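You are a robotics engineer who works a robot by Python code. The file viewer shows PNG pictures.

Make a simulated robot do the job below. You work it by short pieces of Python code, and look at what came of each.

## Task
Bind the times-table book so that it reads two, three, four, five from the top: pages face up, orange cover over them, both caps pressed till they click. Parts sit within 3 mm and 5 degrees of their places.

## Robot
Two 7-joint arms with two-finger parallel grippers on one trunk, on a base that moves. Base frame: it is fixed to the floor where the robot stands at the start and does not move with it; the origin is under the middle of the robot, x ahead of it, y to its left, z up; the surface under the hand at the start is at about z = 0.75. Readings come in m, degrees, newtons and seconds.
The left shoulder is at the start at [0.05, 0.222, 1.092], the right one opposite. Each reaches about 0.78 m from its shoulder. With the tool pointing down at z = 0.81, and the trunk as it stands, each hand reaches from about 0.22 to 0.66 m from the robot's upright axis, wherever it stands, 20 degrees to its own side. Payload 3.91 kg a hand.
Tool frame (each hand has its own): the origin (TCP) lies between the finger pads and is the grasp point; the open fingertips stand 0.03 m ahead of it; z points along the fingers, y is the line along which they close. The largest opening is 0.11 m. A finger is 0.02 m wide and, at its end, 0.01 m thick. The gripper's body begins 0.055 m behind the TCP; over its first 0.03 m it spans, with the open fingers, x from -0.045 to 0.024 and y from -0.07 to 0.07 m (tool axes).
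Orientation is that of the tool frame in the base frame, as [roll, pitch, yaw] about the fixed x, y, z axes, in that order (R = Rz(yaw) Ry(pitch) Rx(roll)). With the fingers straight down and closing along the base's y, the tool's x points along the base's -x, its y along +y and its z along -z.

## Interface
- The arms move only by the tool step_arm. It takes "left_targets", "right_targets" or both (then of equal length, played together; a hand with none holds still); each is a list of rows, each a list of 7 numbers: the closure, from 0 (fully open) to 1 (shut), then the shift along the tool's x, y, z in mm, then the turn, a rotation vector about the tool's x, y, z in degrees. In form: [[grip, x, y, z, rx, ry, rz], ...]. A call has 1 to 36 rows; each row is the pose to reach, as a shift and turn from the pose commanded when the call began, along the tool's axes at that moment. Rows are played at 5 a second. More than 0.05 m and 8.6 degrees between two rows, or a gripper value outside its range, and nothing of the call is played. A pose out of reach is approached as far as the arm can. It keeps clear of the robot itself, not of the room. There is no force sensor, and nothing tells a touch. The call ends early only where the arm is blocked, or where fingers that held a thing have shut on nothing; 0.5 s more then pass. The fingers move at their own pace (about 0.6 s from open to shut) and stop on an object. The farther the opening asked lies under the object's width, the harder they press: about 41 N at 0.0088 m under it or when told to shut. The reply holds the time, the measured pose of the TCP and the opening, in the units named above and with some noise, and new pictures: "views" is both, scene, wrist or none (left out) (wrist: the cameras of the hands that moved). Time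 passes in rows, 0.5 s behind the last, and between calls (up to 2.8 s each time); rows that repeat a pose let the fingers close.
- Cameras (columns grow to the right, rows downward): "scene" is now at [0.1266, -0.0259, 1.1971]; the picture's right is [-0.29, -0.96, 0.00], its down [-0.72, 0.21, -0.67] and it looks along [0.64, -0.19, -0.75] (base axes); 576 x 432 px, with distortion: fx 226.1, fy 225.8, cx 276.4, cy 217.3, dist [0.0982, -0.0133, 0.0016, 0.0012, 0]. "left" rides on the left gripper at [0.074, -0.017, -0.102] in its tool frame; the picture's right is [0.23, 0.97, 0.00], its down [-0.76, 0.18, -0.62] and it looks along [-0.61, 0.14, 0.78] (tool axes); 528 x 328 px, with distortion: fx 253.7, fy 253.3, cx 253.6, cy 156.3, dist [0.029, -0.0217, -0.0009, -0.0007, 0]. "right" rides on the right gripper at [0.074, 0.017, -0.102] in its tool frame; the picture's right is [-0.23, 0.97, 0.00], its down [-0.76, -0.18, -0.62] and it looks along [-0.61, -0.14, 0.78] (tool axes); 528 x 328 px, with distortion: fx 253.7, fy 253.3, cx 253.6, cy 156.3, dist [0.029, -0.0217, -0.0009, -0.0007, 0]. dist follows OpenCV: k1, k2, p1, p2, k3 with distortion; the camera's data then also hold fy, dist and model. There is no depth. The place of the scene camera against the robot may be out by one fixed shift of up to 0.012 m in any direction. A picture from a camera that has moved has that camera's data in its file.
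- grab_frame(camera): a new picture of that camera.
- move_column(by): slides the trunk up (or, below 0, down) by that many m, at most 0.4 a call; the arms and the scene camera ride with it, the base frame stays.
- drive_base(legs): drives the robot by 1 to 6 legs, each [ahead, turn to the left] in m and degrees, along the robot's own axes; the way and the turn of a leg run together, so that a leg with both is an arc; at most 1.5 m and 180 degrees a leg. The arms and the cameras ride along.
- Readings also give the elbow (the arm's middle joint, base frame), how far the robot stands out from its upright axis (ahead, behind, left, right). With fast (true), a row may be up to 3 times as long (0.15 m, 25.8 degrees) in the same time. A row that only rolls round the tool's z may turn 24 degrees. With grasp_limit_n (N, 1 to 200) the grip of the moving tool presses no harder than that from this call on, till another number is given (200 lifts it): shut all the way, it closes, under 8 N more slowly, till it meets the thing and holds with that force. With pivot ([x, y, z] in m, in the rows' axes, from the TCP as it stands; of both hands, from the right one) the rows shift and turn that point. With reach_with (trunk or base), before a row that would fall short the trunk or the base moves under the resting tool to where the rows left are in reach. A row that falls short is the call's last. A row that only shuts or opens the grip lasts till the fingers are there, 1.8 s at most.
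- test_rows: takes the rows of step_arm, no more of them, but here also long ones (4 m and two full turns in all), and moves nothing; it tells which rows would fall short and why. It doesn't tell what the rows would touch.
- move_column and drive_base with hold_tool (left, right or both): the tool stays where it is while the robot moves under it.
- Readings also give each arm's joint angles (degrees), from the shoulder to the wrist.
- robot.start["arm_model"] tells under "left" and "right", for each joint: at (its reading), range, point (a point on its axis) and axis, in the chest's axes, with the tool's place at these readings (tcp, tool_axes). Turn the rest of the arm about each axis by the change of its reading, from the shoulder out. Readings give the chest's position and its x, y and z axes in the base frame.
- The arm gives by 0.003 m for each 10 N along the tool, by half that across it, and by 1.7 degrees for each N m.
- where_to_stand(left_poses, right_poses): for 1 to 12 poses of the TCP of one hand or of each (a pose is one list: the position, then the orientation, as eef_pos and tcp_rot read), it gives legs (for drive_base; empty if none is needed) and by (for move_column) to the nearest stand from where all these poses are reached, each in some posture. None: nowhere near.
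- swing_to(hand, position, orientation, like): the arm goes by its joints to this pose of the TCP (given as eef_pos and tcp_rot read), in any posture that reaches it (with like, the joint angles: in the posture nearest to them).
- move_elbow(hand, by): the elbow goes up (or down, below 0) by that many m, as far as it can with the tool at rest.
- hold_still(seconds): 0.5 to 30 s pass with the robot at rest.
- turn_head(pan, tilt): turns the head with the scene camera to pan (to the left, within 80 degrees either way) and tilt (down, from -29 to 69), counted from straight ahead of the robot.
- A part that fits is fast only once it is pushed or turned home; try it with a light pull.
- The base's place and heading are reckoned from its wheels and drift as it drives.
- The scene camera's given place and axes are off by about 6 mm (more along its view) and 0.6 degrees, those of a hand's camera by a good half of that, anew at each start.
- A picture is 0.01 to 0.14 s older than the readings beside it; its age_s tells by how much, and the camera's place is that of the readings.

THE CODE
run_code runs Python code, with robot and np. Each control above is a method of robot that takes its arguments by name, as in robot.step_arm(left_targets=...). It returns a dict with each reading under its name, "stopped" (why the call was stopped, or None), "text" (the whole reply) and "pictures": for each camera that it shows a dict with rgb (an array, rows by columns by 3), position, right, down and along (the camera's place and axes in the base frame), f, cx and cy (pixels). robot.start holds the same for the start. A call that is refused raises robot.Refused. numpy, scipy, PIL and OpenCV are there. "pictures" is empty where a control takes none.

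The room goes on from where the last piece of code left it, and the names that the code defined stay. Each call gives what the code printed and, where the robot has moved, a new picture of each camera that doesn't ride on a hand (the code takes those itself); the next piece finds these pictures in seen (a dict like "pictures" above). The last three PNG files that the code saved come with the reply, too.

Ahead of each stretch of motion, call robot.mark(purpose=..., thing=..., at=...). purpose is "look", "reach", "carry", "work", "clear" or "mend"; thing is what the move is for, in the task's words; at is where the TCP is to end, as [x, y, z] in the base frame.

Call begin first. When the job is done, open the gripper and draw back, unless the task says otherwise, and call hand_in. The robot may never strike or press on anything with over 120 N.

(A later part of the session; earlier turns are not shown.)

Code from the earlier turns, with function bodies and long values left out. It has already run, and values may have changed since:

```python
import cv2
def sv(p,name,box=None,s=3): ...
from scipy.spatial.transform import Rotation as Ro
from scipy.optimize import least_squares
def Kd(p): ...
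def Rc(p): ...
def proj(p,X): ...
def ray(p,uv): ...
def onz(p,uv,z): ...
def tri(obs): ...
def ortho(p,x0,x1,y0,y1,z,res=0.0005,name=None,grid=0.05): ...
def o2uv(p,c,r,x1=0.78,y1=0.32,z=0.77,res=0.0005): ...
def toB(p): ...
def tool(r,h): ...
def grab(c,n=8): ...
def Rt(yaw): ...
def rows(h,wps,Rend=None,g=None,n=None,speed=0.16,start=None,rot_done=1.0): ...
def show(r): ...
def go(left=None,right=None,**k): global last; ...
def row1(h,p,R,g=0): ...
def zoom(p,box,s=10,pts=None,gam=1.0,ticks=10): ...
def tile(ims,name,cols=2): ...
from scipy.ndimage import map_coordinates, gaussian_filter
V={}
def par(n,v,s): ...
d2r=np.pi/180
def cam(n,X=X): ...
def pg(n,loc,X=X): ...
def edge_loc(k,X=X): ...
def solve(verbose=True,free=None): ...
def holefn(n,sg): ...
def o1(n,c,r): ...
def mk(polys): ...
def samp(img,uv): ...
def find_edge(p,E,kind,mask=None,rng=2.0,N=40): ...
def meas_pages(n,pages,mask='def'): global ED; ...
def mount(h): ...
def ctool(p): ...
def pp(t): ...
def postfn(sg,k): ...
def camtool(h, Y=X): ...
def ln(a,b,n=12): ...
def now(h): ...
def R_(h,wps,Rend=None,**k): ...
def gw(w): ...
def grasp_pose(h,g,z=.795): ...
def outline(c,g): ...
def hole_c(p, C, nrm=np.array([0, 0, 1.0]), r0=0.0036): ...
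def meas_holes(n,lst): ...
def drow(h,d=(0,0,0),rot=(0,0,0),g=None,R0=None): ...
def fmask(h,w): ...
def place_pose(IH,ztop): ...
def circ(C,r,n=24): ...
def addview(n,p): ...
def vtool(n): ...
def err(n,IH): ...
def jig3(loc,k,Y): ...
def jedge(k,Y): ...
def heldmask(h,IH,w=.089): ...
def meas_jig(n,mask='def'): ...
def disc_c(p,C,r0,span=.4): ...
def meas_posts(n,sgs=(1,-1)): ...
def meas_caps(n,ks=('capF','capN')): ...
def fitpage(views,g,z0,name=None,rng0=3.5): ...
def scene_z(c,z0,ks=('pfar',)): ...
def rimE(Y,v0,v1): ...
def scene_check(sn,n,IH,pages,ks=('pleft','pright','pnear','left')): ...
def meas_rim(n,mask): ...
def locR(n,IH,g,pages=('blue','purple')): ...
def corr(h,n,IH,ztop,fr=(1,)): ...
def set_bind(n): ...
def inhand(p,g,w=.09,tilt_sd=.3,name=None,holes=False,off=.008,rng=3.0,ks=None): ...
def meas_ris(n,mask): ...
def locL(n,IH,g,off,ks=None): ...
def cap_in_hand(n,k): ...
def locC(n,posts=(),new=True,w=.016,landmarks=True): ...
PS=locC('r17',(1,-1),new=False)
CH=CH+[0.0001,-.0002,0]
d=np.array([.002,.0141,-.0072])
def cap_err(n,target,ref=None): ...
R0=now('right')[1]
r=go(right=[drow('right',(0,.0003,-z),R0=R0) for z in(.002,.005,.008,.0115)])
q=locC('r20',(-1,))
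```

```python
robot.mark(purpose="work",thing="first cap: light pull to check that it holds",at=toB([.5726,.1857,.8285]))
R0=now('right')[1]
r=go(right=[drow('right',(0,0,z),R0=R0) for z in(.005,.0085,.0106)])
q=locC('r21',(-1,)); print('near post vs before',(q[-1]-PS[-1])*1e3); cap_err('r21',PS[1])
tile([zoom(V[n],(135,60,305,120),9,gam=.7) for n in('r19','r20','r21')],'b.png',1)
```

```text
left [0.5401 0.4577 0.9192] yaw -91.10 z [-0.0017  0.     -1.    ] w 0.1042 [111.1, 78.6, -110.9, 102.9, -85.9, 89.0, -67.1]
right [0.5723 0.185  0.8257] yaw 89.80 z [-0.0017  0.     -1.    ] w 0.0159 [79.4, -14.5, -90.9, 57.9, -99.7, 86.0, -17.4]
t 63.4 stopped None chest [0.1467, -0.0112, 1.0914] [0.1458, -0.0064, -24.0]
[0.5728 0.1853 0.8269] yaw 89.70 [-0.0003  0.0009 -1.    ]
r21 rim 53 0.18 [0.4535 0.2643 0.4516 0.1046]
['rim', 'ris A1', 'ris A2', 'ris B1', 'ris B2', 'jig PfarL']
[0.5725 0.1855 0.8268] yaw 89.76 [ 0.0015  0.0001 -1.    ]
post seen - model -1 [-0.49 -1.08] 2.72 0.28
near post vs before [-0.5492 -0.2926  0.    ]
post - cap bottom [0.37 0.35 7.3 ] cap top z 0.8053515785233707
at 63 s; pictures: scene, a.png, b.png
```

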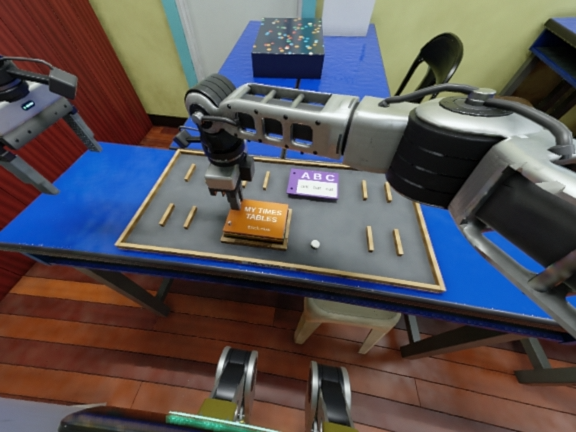

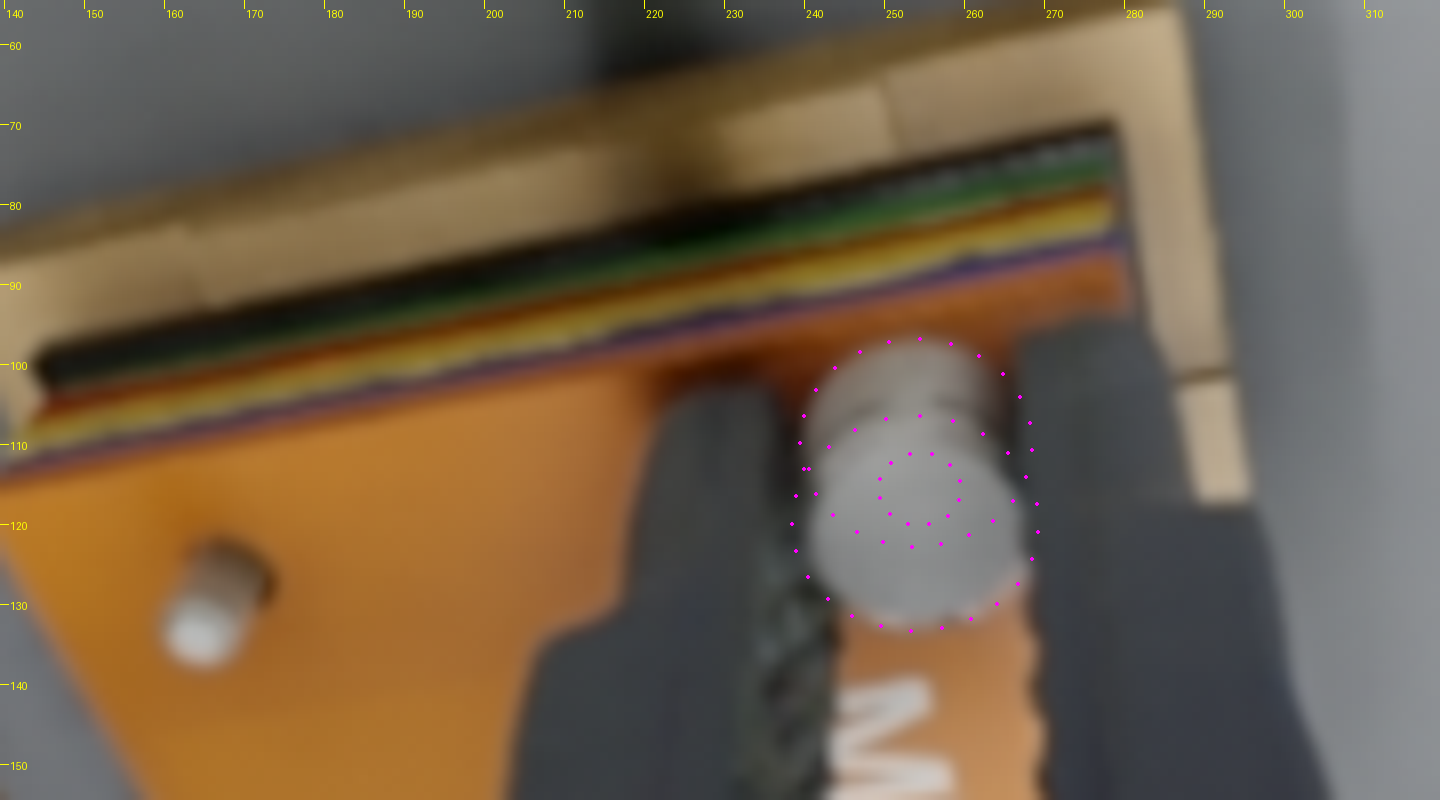

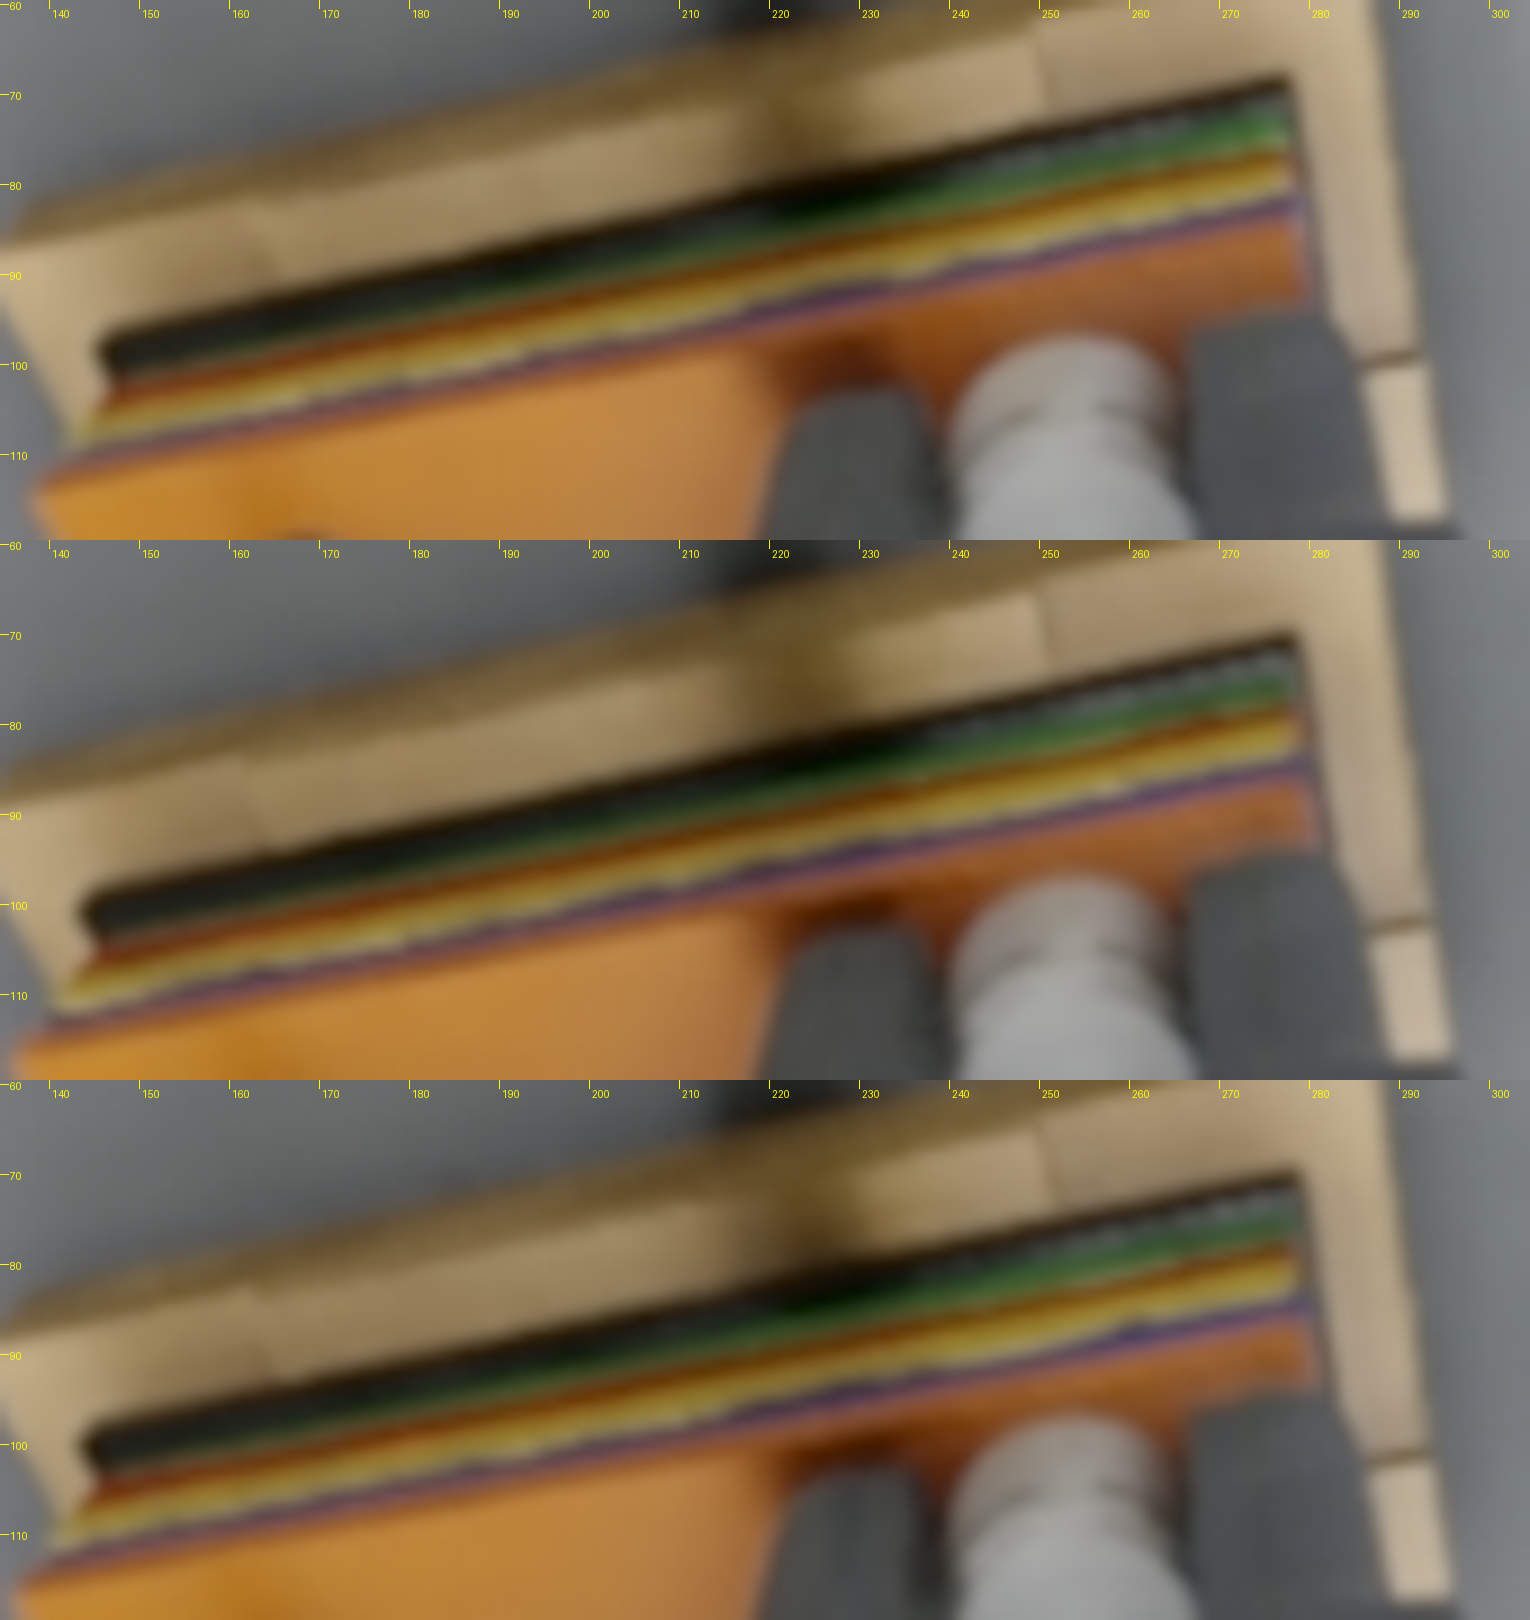

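```python
r=go(right=[drow('right',(0,0,.0023))])
q=locC('r22',(-1,)); print('near post vs before',(q[-1]-PS[-1])*1e3); cap_err('r22',PS[1])
tile([zoom(V[n],(135,60,305,145),7,gam=.7) for n in('r19','r20','r22')],'b.png',1)
def shift(n0,n1,box):
    x0,y0,x1,y1=box; A=cv2.cvtColor(V[n0]['rgbf'],cv2.COLOR_RGB2GRAY); B=cv2.cvtColor(V[n1]['rgbf'],cv2.COLOR_RGB2GRAY)
    Tm=A[y0:y1,x0:x1].copy(); mt=cv2.matchTemplate(B[y0-8:y1+8,x0-8:x1+8],Tm,cv2.TM_CCOEFF_NORMED); l=cv2.minMaxLoc(mt)[3]
    W=np.array([[1,0,x0-8+l[0]],[0,1,y0-8+l[1]]],np.float32); cc,W=cv2.findTransformECC(Tm,B,W,cv2.MOTION_TRANSLATION,(3,80,1e-6),None,1); return np.round(W[:,2]-[x0,y0],2)
for n in('r19','r21','r22'): print(n,'cover letter',shift('r20',n,(245,136,262,170)),'near post',shift('r20',n,(155,118,178,142)),'jig',shift('r20',n,(286,92,300,110)))
```

```text
left [0.5403 0.4577 0.9191] yaw -91.10 z [-0.0017  0.     -1.    ] w 0.1042 [111.1, 78.6, -110.9, 102.9, -85.9, 88.9, -67.1]
right [0.5729 0.1844 0.8292] yaw 89.80 z [ 0.0052  0.0035 -1.    ] w 0.0159 [79.7, -14.4, -90.7, 58.2, -99.7, 86.1, -17.2]
t 64.0 stopped None chest [0.1469, -0.0113, 1.0915] [0.1458, -0.0064, -24.0]
[0.5735 0.1864 0.8292] yaw 89.66 [ 0.0055  0.003  -1.    ]
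r22 rim 55 0.18 [0.4541 0.2652 0.4522 0.1055]
['rim', 'ris A1', 'ris A2', 'ris B1', 'ris B2', 'jig PfarL']
[0.5737 0.1858 0.8305] yaw 89.73 [ 0.007   0.0015 -1.    ]
post seen - model -1 [-0.64 -1.97] 2.82 0.2
near post vs before [-0.7054 -1.1834  0.    ]
post - cap bottom [-1.07 -0.06  3.61] cap top z 0.8090421854838086
r19 cover letter [-0.09 -3.33] near post [ 1.65 -3.08] jig [-0.83 -2.73]
r21 cover letter [-0.01 -0.39] near post [ 0.07 -0.27] jig [-0.14 -0.78]
r22 cover letter [-0.12 -0.51] near post [ 0.35 -0.99] jig [-1.86 -2.54]
at 64 s; pictures: scene, a.png, b.png
```

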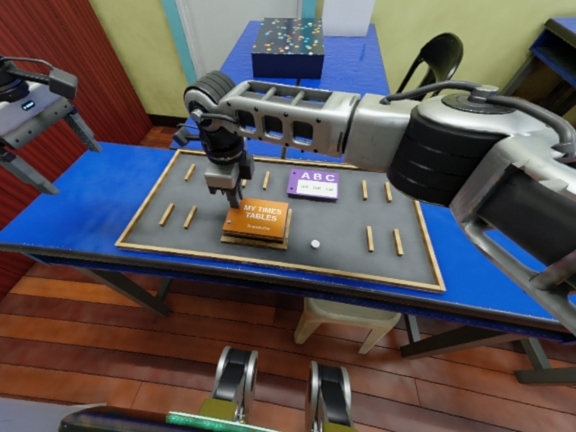

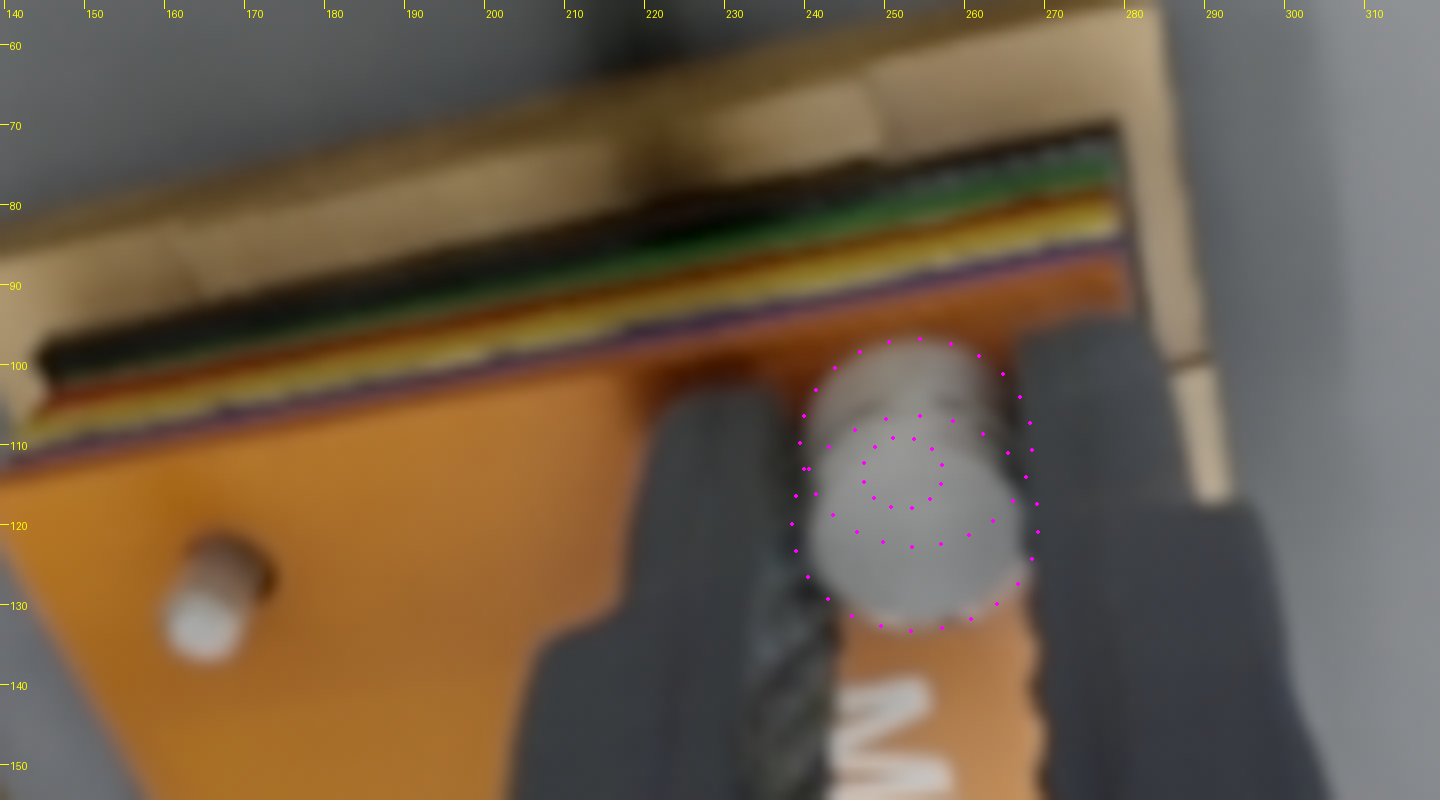

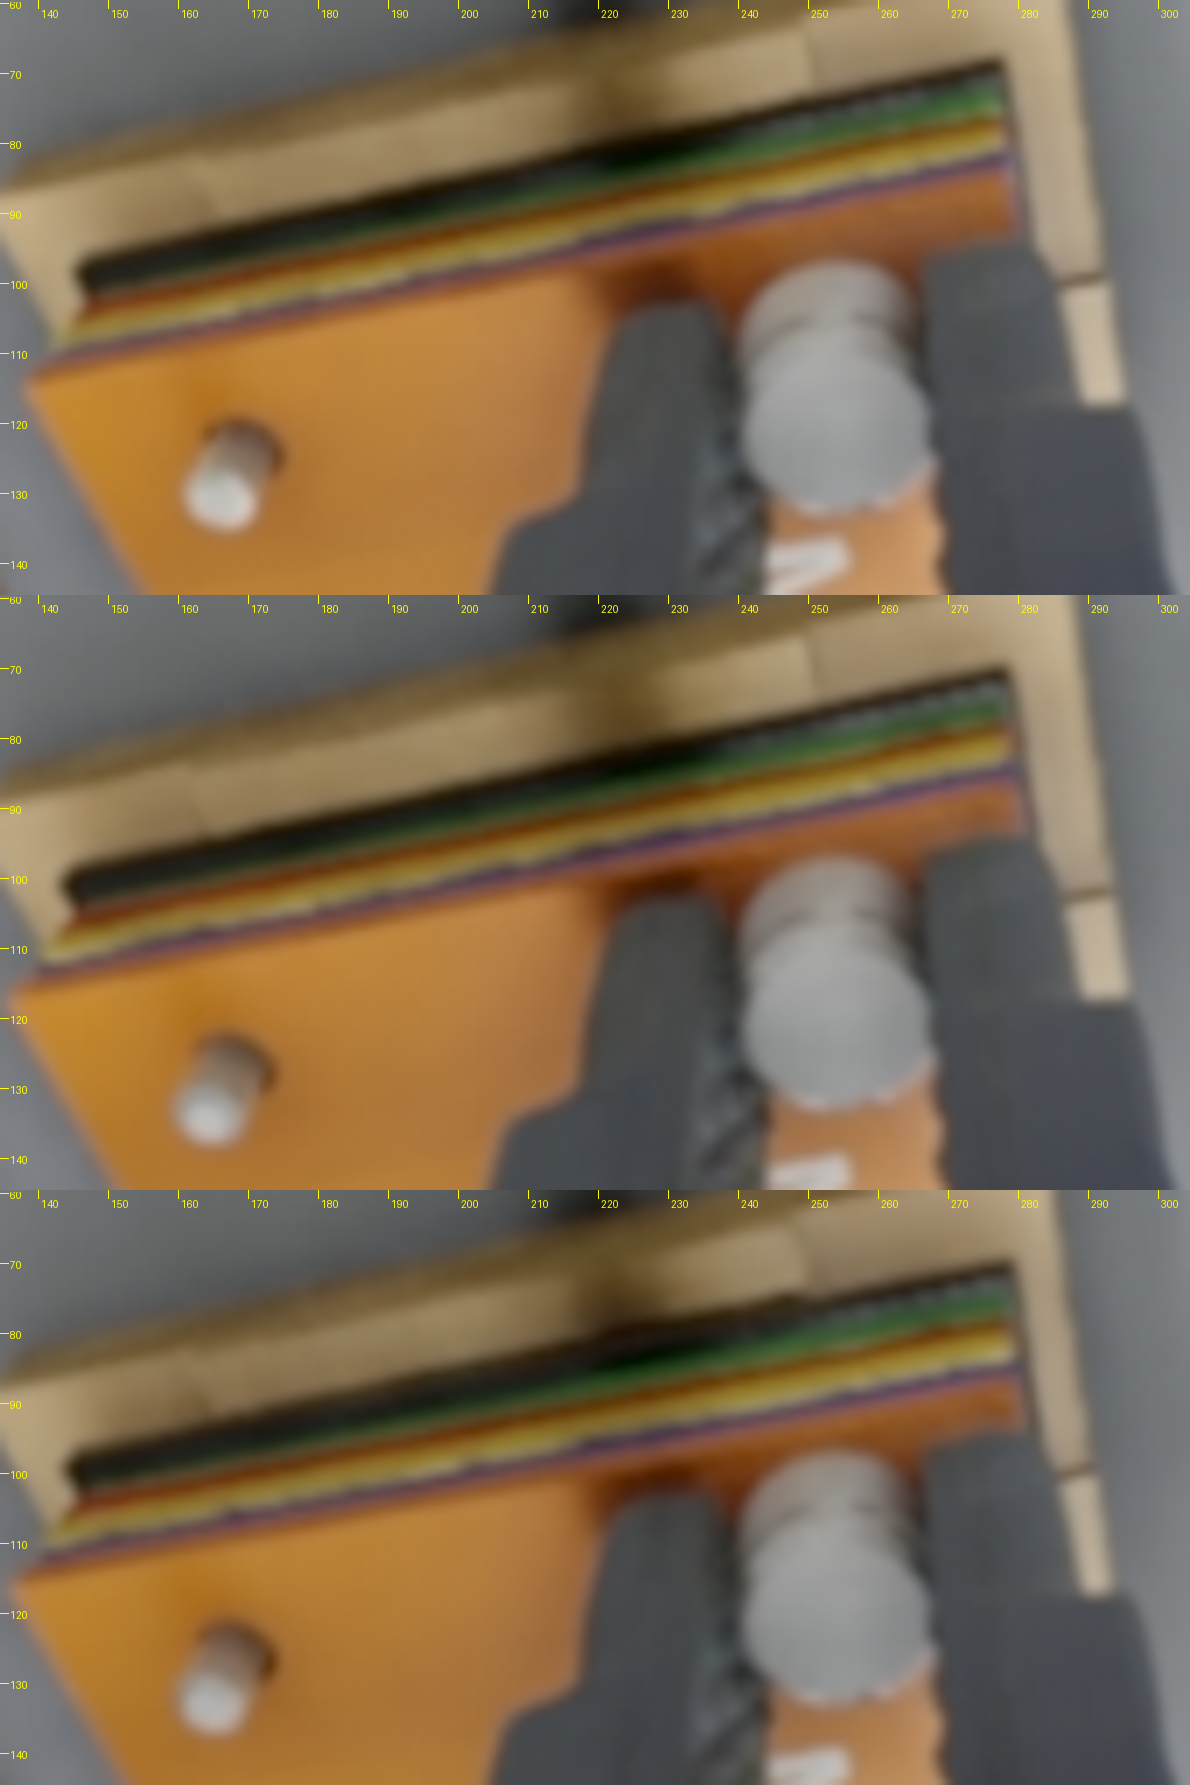

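```python
robot.mark(purpose="work",thing="first cap: ease the book back after the pull",at=toB([.5724,.1854,.826]))
R0=now('right')[1]
r=go(right=[drow('right',(-.0006,-.0001,-z),R0=R0) for z in(.002,.0057)])
q=locC('r23',(-1,)); print('near post vs before',(q[-1]-PS[-1])*1e3); cap_err('r23',PS[1])
```

```text
left [0.5399 0.4577 0.9192] yaw -91.10 z [-0.0017  0.     -1.    ] w 0.1042 [111.1, 78.6, -110.9, 102.9, -85.9, 88.9, -67.1]
right [0.5742 0.1857 0.8276] yaw 89.80 z [ 0.0035 -0.     -1.    ] w 0.0159 [79.5, -14.7, -90.8, 57.6, -99.7, 86.0, -17.5]
t 64.6 stopped None chest [0.1464, -0.0111, 1.0916] [0.1458, -0.0064, -24.0]
[0.5739 0.1869 0.8286] yaw 89.72 [ 0.002  0.002 -1.   ]
r23 rim 52 0.16 [0.4533 0.2658 0.4515 0.1061]
['rim', 'ris A1', 'ris A2', 'ris B1', 'ris B2', 'jig PfarL']
[0.5735 0.1861 0.8285] yaw 89.74 [ 0.0044  0.0003 -1.    ]
post seen - model -1 [-0.28 -1.26] 2.76 0.23
near post vs before [-0.3386 -0.4813  0.    ]
post - cap bottom [-0.71 -0.34  5.59] cap top z 0.8070635308331345
at 65 s; pictures: scene, a.png
```

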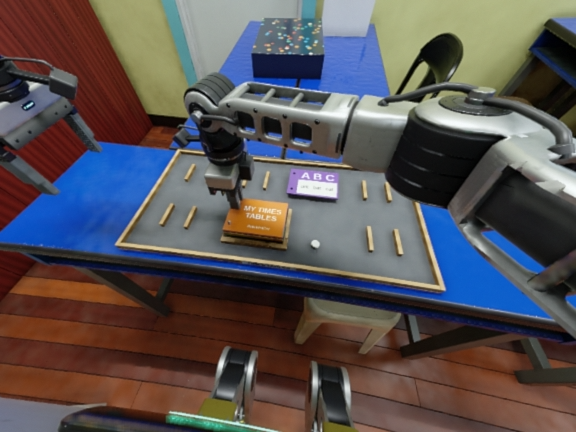

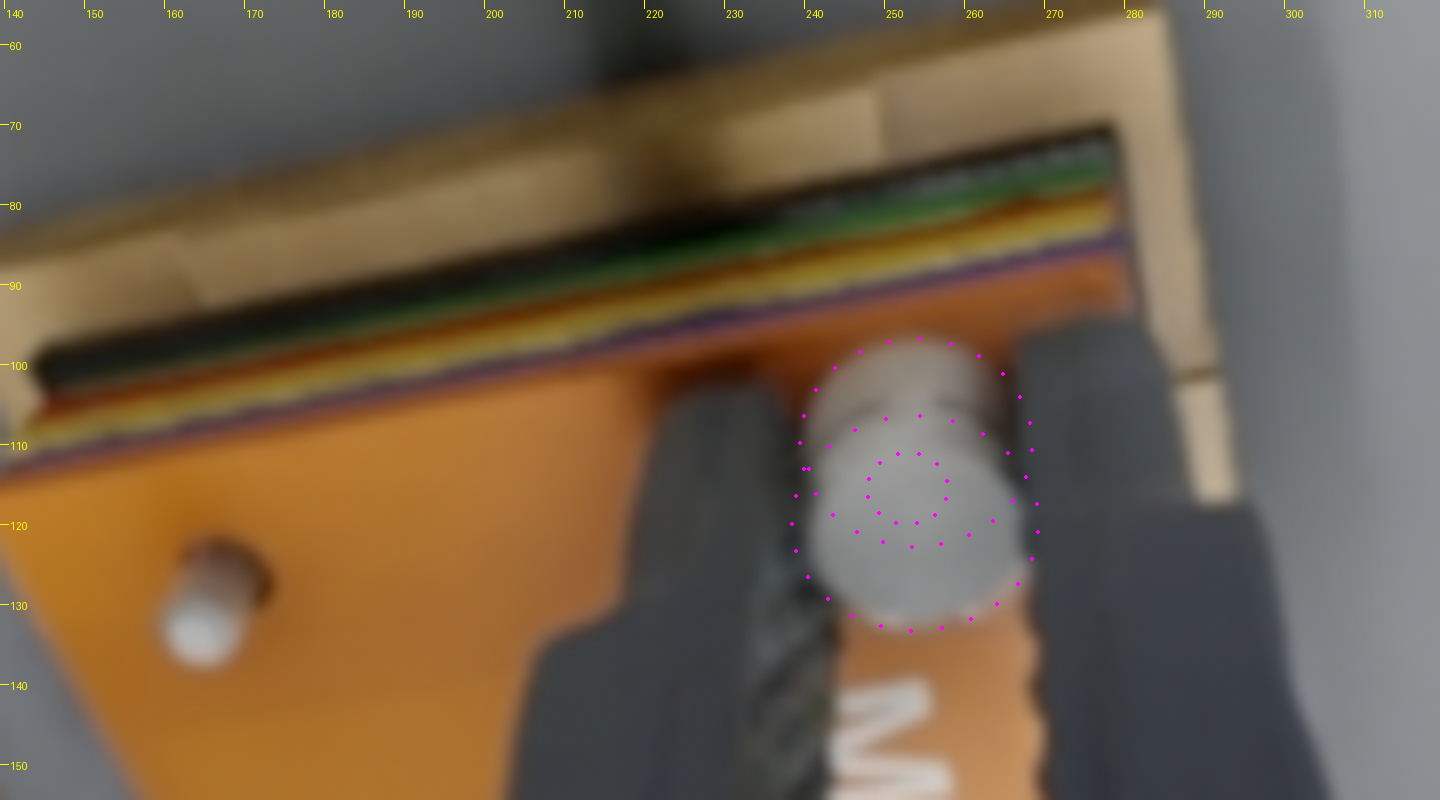

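```python
robot.mark(purpose="mend",thing="the book: seat it in its jig again",at=toB([.5718,.1854,.826]))
R0=now('right')[1]
r=go(right=[drow('right',d,R0=R0) for d in [(-.0008,-.0002,.003),(-.002,-.0005,.003),(-.002,-.0005,0)]])
q=locC('r24',(-1,)); print('near post vs before',(q[-1]-PS[-1])*1e3); cap_err('r24',PS[1])
```

```text
left [0.5401 0.4576 0.9191] yaw -91.10 z [-0.0017  0.     -1.    ] w 0.1042 [111.1, 78.6, -110.9, 102.9, -85.9, 88.9, -67.1]
right [0.5717 0.1843 0.8269] yaw 89.70 z [ 0.0053  0.0052 -1.    ] w 0.0159 [79.4, -14.1, -90.9, 58.8, -99.8, 85.8, -16.8]
t 65.6 stopped None chest [0.1466, -0.0113, 1.0915] [0.1458, -0.0064, -24.0]
[0.571  0.1845 0.8278] yaw 89.65 [ 0.0057  0.0035 -1.    ]
r24 rim 51 0.15 [0.4531 0.2632 0.451  0.1035]
['rim', 'ris A1', 'ris A2', 'ris B1', 'ris B2', 'jig PfarL']
[0.5715 0.1853 0.8281] yaw 89.74 [ 0.0067  0.0034 -1.    ]
post seen - model -1 [-2.2  -1.64] 2.82 0.19
near post vs before [-2.2585 -0.8546  0.    ]
post - cap bottom [1.15 0.44 6.01] cap top z 0.8066361991196682
at 66 s; pictures: scene, a.png
```

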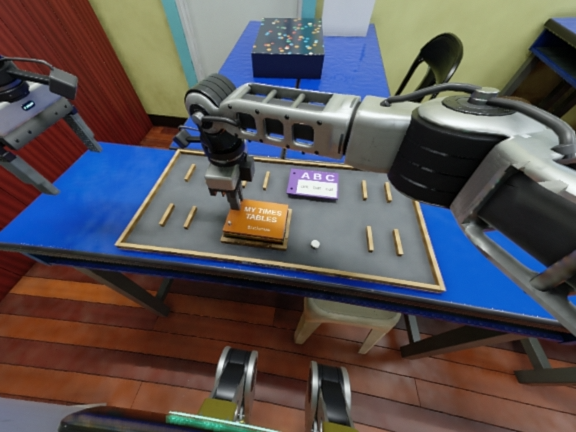

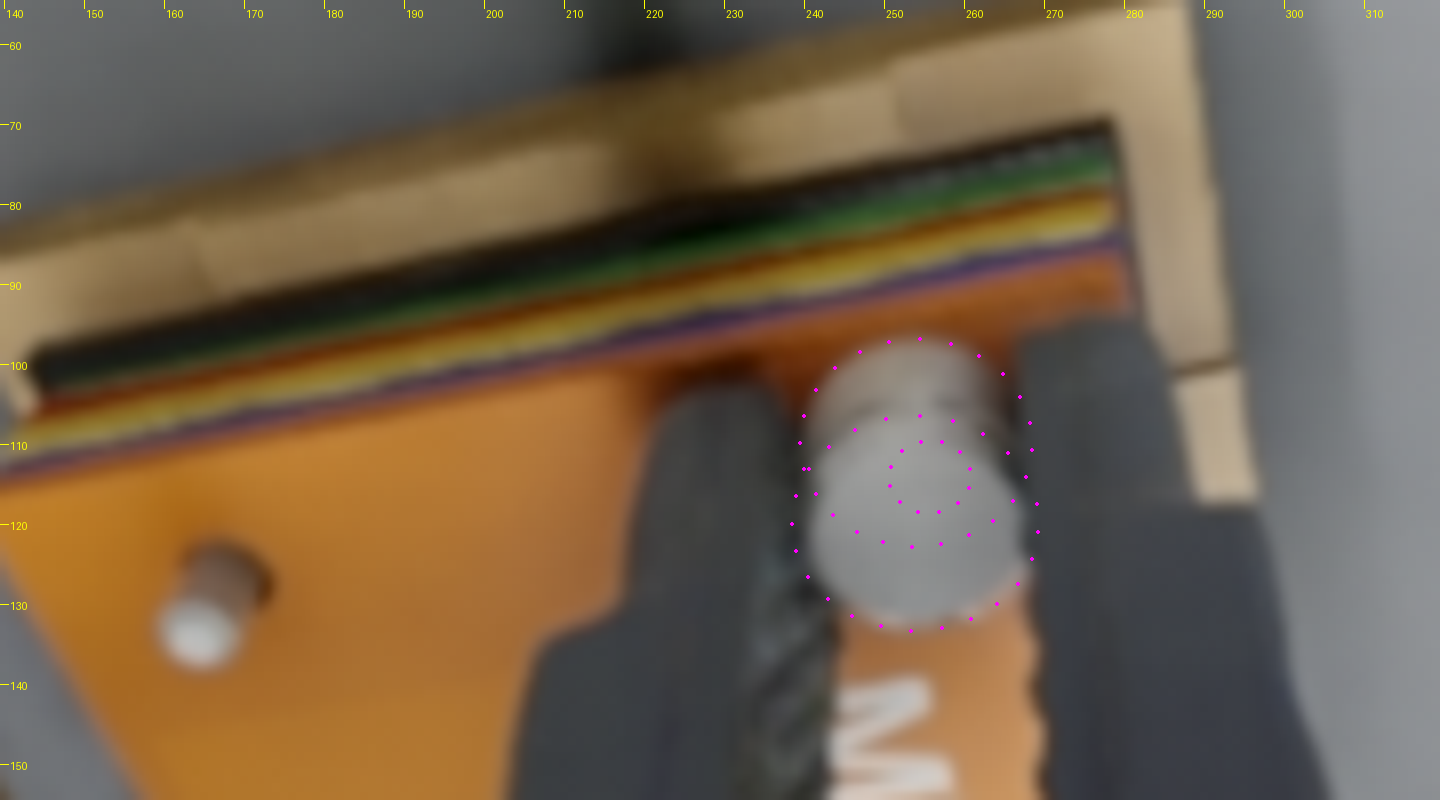

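```python
addview('r25',grab('right')); locC('r25',(-1,),new=False)
m=fmask('right',.016)
def covpose(n,ref='r19'):
    # dense alignment of the cover's face to its resting pose
    c0=cam(ref); c1=cam(n); uu,vv=np.meshgrid(np.arange(.497,.590,.0006),np.arange(.10,.1975,.0006)); P=np.c_[uu.ravel(),vv.ravel(),np.full(uu.size,.7929)]
    uv=proj(c0,P); mm=cv2.dilate(m,np.ones((5,5),np.uint8)); cv2.circle(mm,(254,114),24,1,-1); mm[140:183,246:263]=0
    ok=mm[uv[:,1].round().astype(int),uv[:,0].round().astype(int)]==0; P=P[ok]
    def hp(p): a=p['rgbf']; return gaussian_filter(a,(.8,.8,0))-gaussian_filter(a,(3,3,0))
    A=samp(hp(c0),uv[ok]); B=hp(c1); C=np.array([.5436,.135,.7929])
    def f(x): return np.r_[(samp(B,proj(c1,(P-C)@Ro.from_rotvec(x[3:]*d2r).as_matrix().T+C+x[:3]*1e-3))-A).ravel()]
    t0,_=vtool('r21'); t1,_=vtool(n); x0=np.r_[(t1-t0)*1e3+[0,0,.6],.01,.01,.01]
    s=least_squares(f,x0,loss='soft_l1',f_scale=4,diff_step=None,jac=lambda x:np.stack([(f(x+e*.02)-f(x-e*.02))/.04 for e in np.eye(6)],1)); print(n,'cover centre shift mm / turn deg',np.round(s.x,2))
for n in['r18','r20','r21','r22','r23','r24','r25']: covpose(n)
tile([zoom(V[n],(110,40,320,200),4,gam=.7) for n in('r19','r21','r23','r25')],'a.png',2)
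p=grab('scene',12); zoom(p,(205,190,305,255),14,gam=.6).save('b.png')
```

```text
[0.571  0.1845 0.8278] yaw 89.65 [ 0.0057  0.0035 -1.    ]
r25 rim 50 0.14 [0.4531 0.2632 0.451  0.1035]
['rim', 'ris A1', 'ris A2', 'ris B1', 'ris B2', 'jig PfarL']
[0.5715 0.1853 0.8281] yaw 89.75 [ 0.0067  0.0034 -1.    ]
post seen - model -1 [-2.22 -1.64] 2.83 0.18
r18 cover centre shift mm / turn deg [ 1.31  2.2   8.2   3.14 -6.83 -2.54]
r20 cover centre shift mm / turn deg [ 0.05  0.07 -0.26  0.13  0.   -0.07]
r21 cover centre shift mm / turn deg [-0.13  0.34  0.56  0.72 -0.12 -0.13]
r22 cover centre shift mm / turn deg [ 1.14  0.88  3.78  0.8  -0.89 -0.35]
r23 cover centre shift mm / turn deg [ 0.84  1.22  2.92  0.26 -0.07 -0.35]
r24 cover centre shift mm / turn deg [-0.88  0.41  1.52  1.31 -0.13 -0.08]
r25 cover centre shift mm / turn deg [-0.88  0.41  1.52  1.3  -0.15 -0.06]
at 66 s; pictures: a.png, b.png
```

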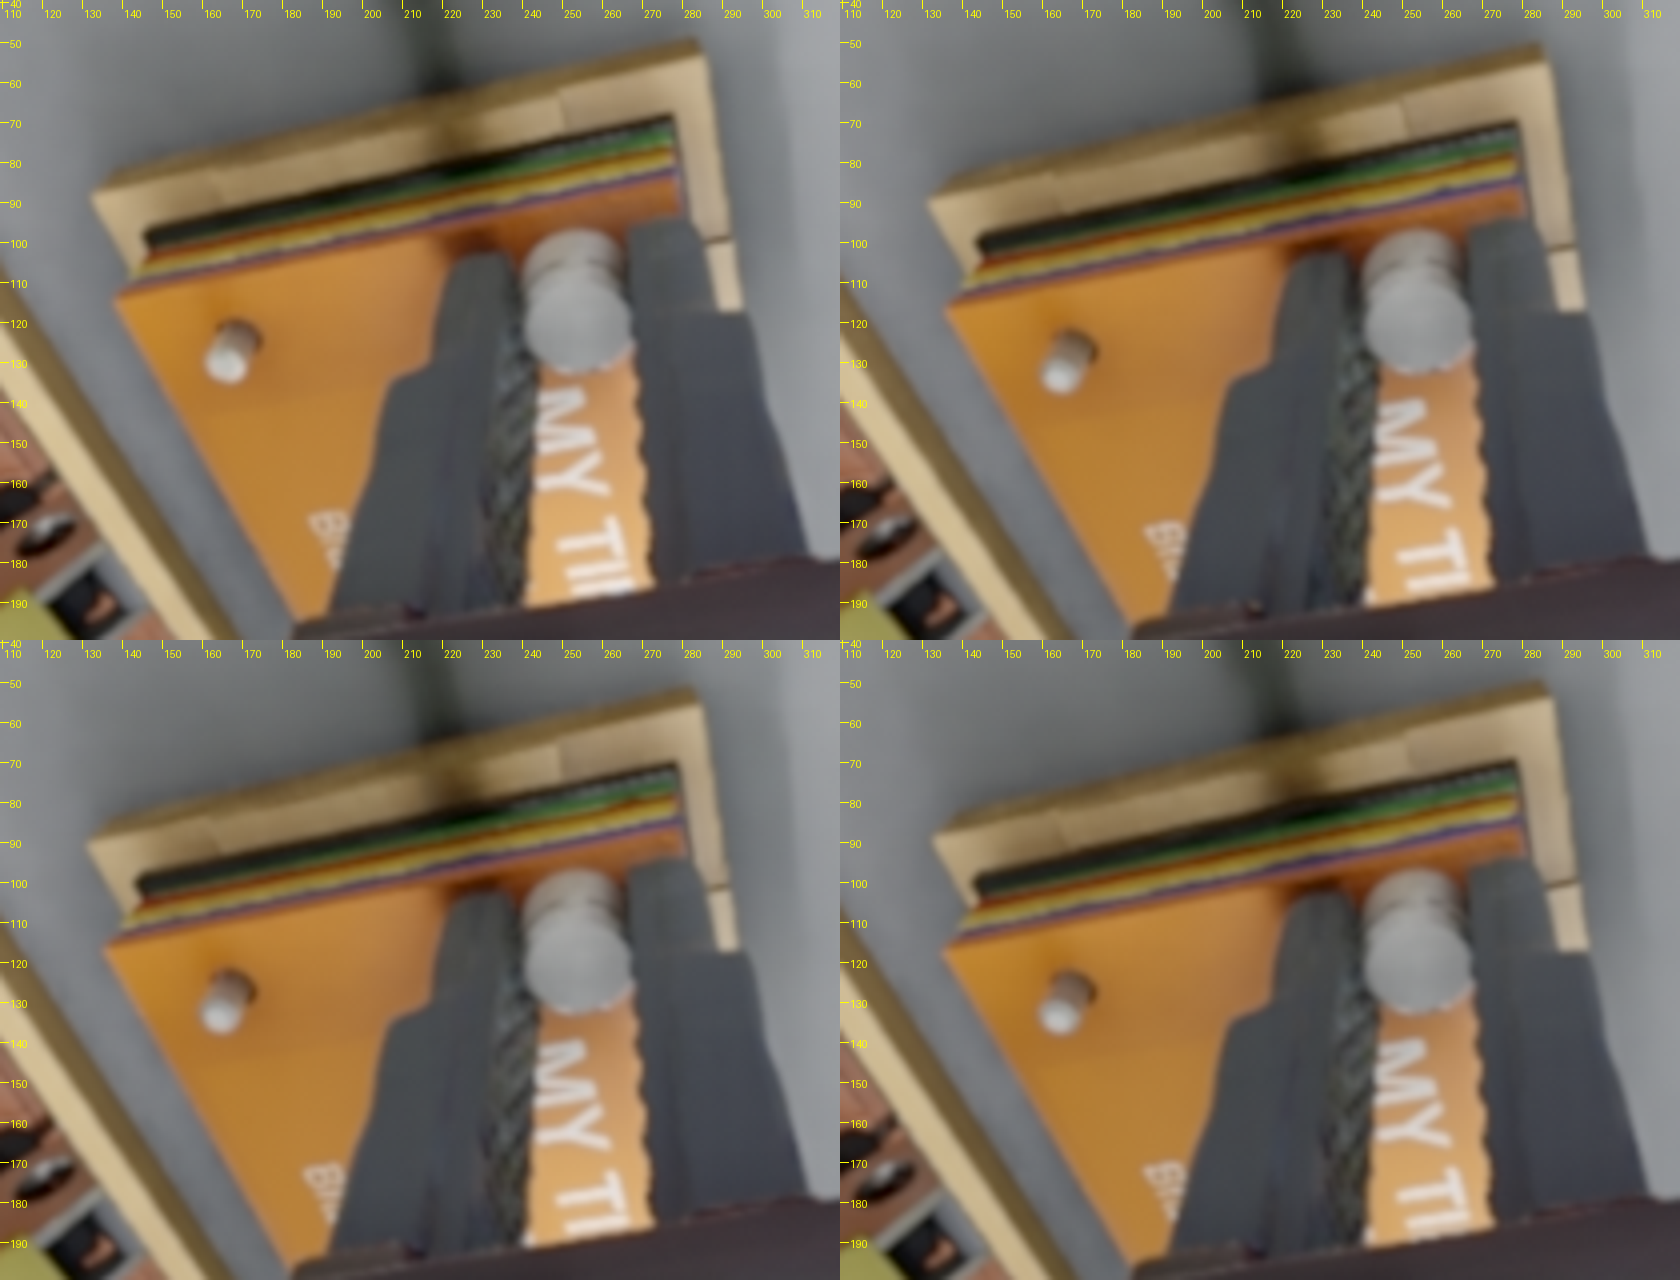

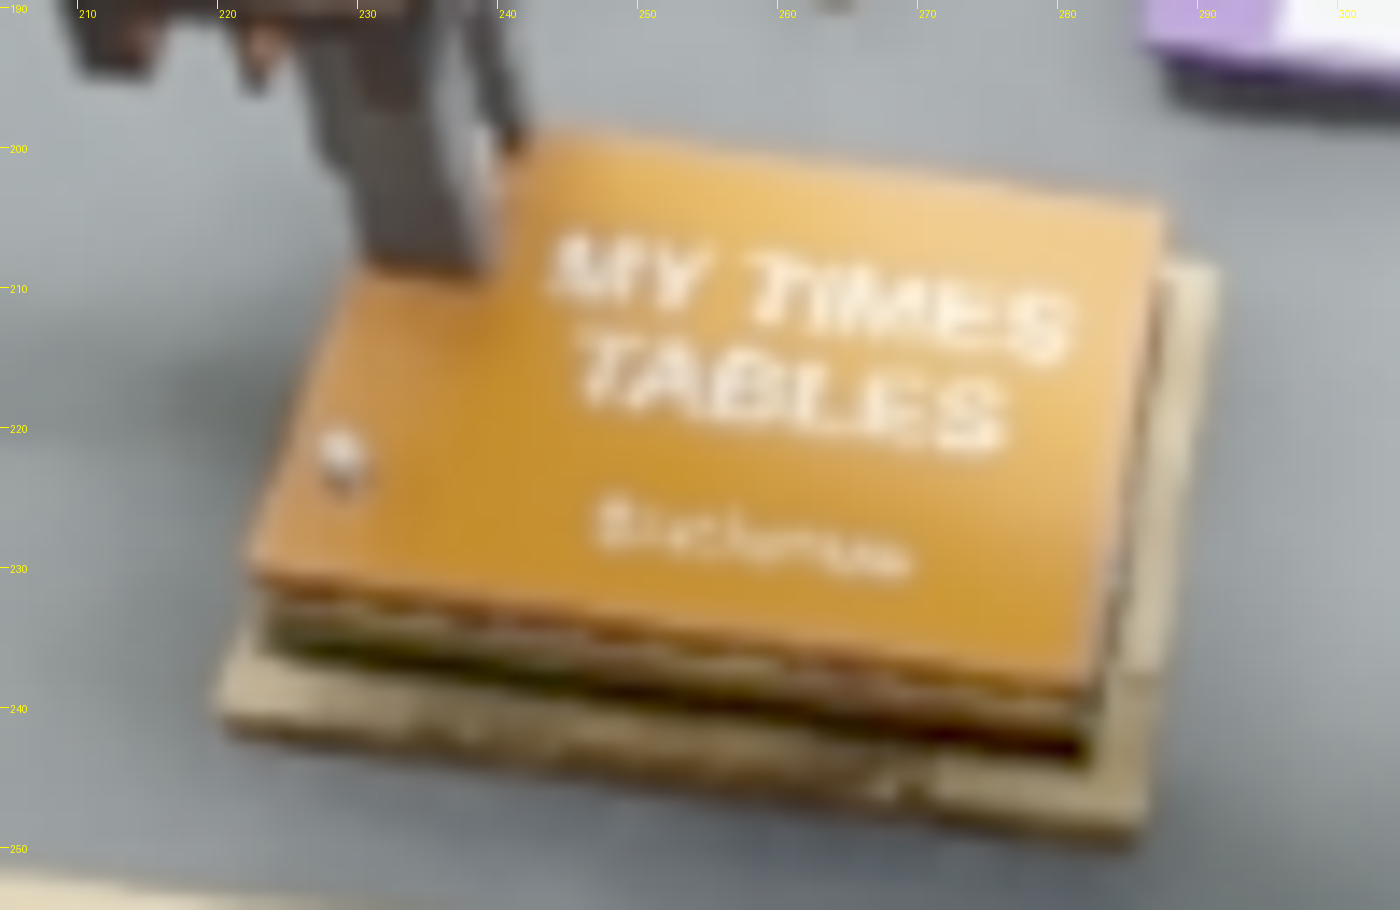

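```python
R0=now('right')[1]
r=go(right=[drow('right',d,R0=R0) for d in [(0,-.0007,.0018),(0,-.0015,.0018),(0,-.0014,.0003)]])
q=locC('r26',(-1,)); print('near post vs before',(q[-1]-PS[-1])*1e3); cap_err('r26',PS[1]); covpose('r26')
```

```text
left [0.5402 0.458  0.9188] yaw -91.10 z [-0.0017  0.     -1.    ] w 0.1042 [111.1, 78.6, -110.9, 102.9, -85.9, 88.9, -67.1]
right [0.5714 0.1841 0.827 ] yaw 89.80 z [ 0.0088  0.0087 -0.9999] w 0.0159 [79.5, -13.7, -90.9, 59.6, -100.0, 85.6, -16.4]
t 66.4 stopped None chest [0.147, -0.0111, 1.0915] [0.1458, -0.0064, -24.0]
[0.5713 0.1844 0.8271] yaw 89.75 [ 0.0086  0.0077 -0.9999]
r26 rim 49 0.15 [0.4543 0.2627 0.4525 0.1057]
['rim', 'ris A1', 'ris A2', 'ris B1', 'ris B2', 'jig PfarL']
[0.5712 0.185  0.8282] yaw 89.80 [ 0.0094  0.0069 -0.9999]
post seen - model -1 [-2.41 -2.02] 2.87 0.17
near post vs before [-2.4745 -1.2415  0.    ]
post - cap bottom [1.38 0.63 5.92] cap top z 0.8067243225394144
r26 cover centre shift mm / turn deg [-0.98  0.15  1.51  1.41 -0.19  0.03]
at 66 s; pictures: scene, a.png
```

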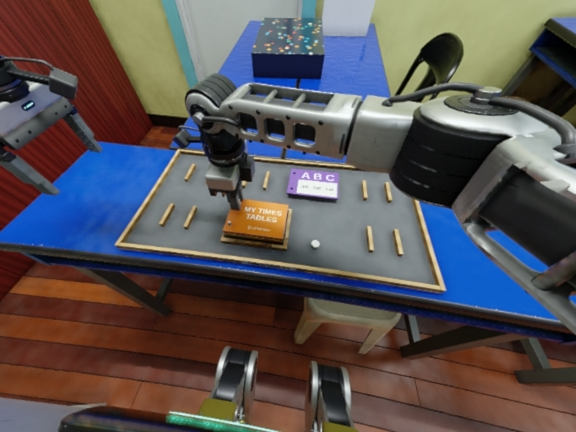

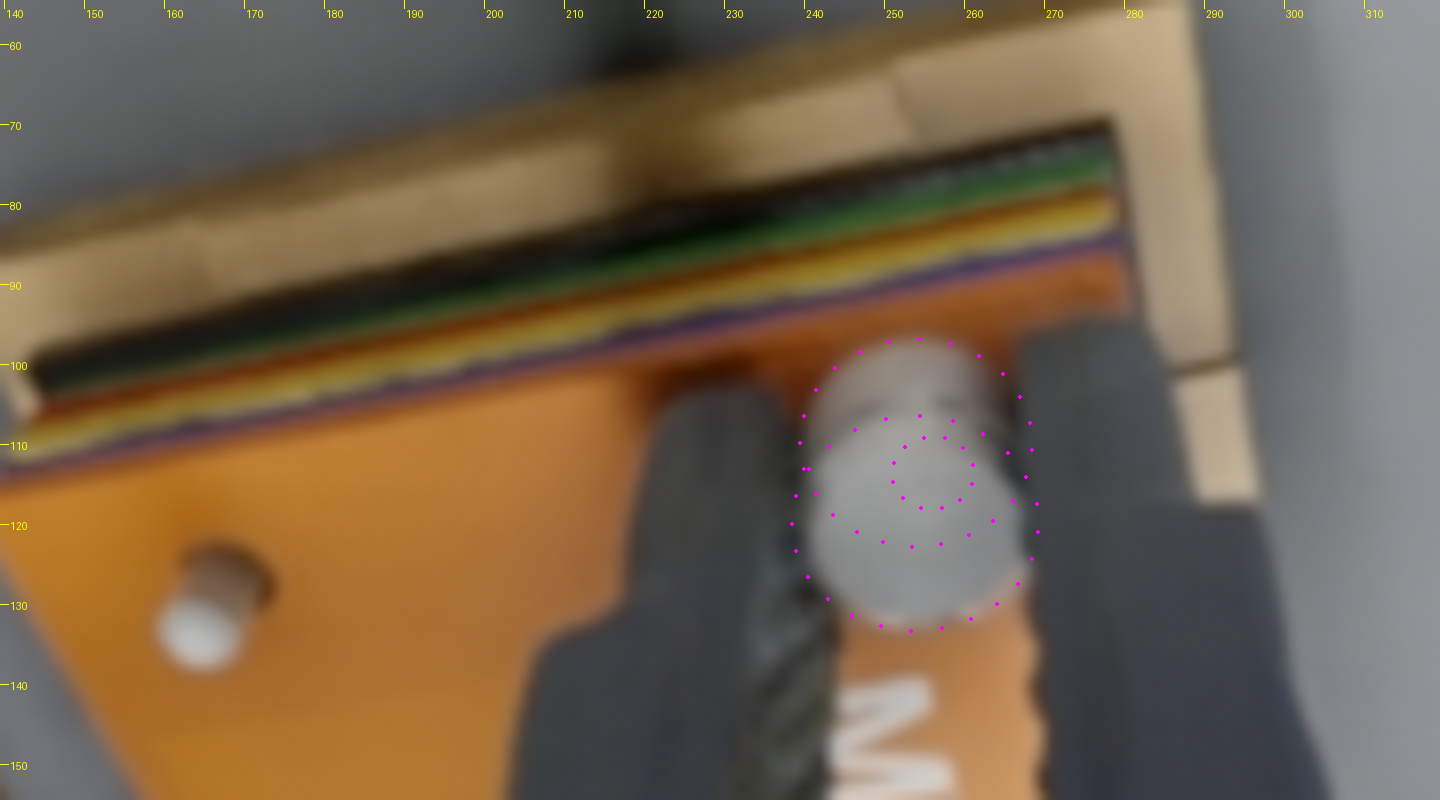

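```python
R0=now('right')[1]
r=go(right=[drow('right',d,R0=R0) for d in [(.0003,0,.0033),(.0003,-.0002,.0035),(.0003,-.0002,0)]])
q=locC('r27',(-1,)); print('near post vs before',(q[-1]-PS[-1])*1e3); cap_err('r27',PS[1]); covpose('r27')
```

```text
left [0.5402 0.4579 0.9188] yaw -91.10 z [-0.0017  0.     -1.    ] w 0.1042 [111.1, 78.6, -110.9, 102.9, -85.9, 88.9, -67.1]
right [0.5701 0.1836 0.8255] yaw 89.70 z [ 0.007   0.0035 -1.    ] w 0.0159 [79.4, -13.8, -91.1, 59.4, -100.0, 85.7, -16.4]
t 67.5 stopped None chest [0.1469, -0.0111, 1.0915] [0.1458, -0.0064, -24.0]
[0.571  0.1843 0.8265] yaw 89.74 [ 0.0064  0.0031 -1.    ]
r27 rim 47 0.12 [0.4533 0.2631 0.4514 0.1062]
['rim', 'ris A1', 'ris A2', 'ris B1', 'ris B2', 'jig PfarL']
[0.5708 0.1846 0.8264] yaw 89.79 [ 0.0085  0.0021 -1.    ]
post seen - model -1 [-1.7  -1.47] 2.85 0.22
near post vs before [-1.7647 -0.684   0.    ]
post - cap bottom [1.83 1.16 7.7 ] cap top z 0.8049479315055158
r27 cover centre shift mm / turn deg [-1.29 -0.47  0.57  0.46 -0.66  0.18]
at 67 s; pictures: scene, a.png
```

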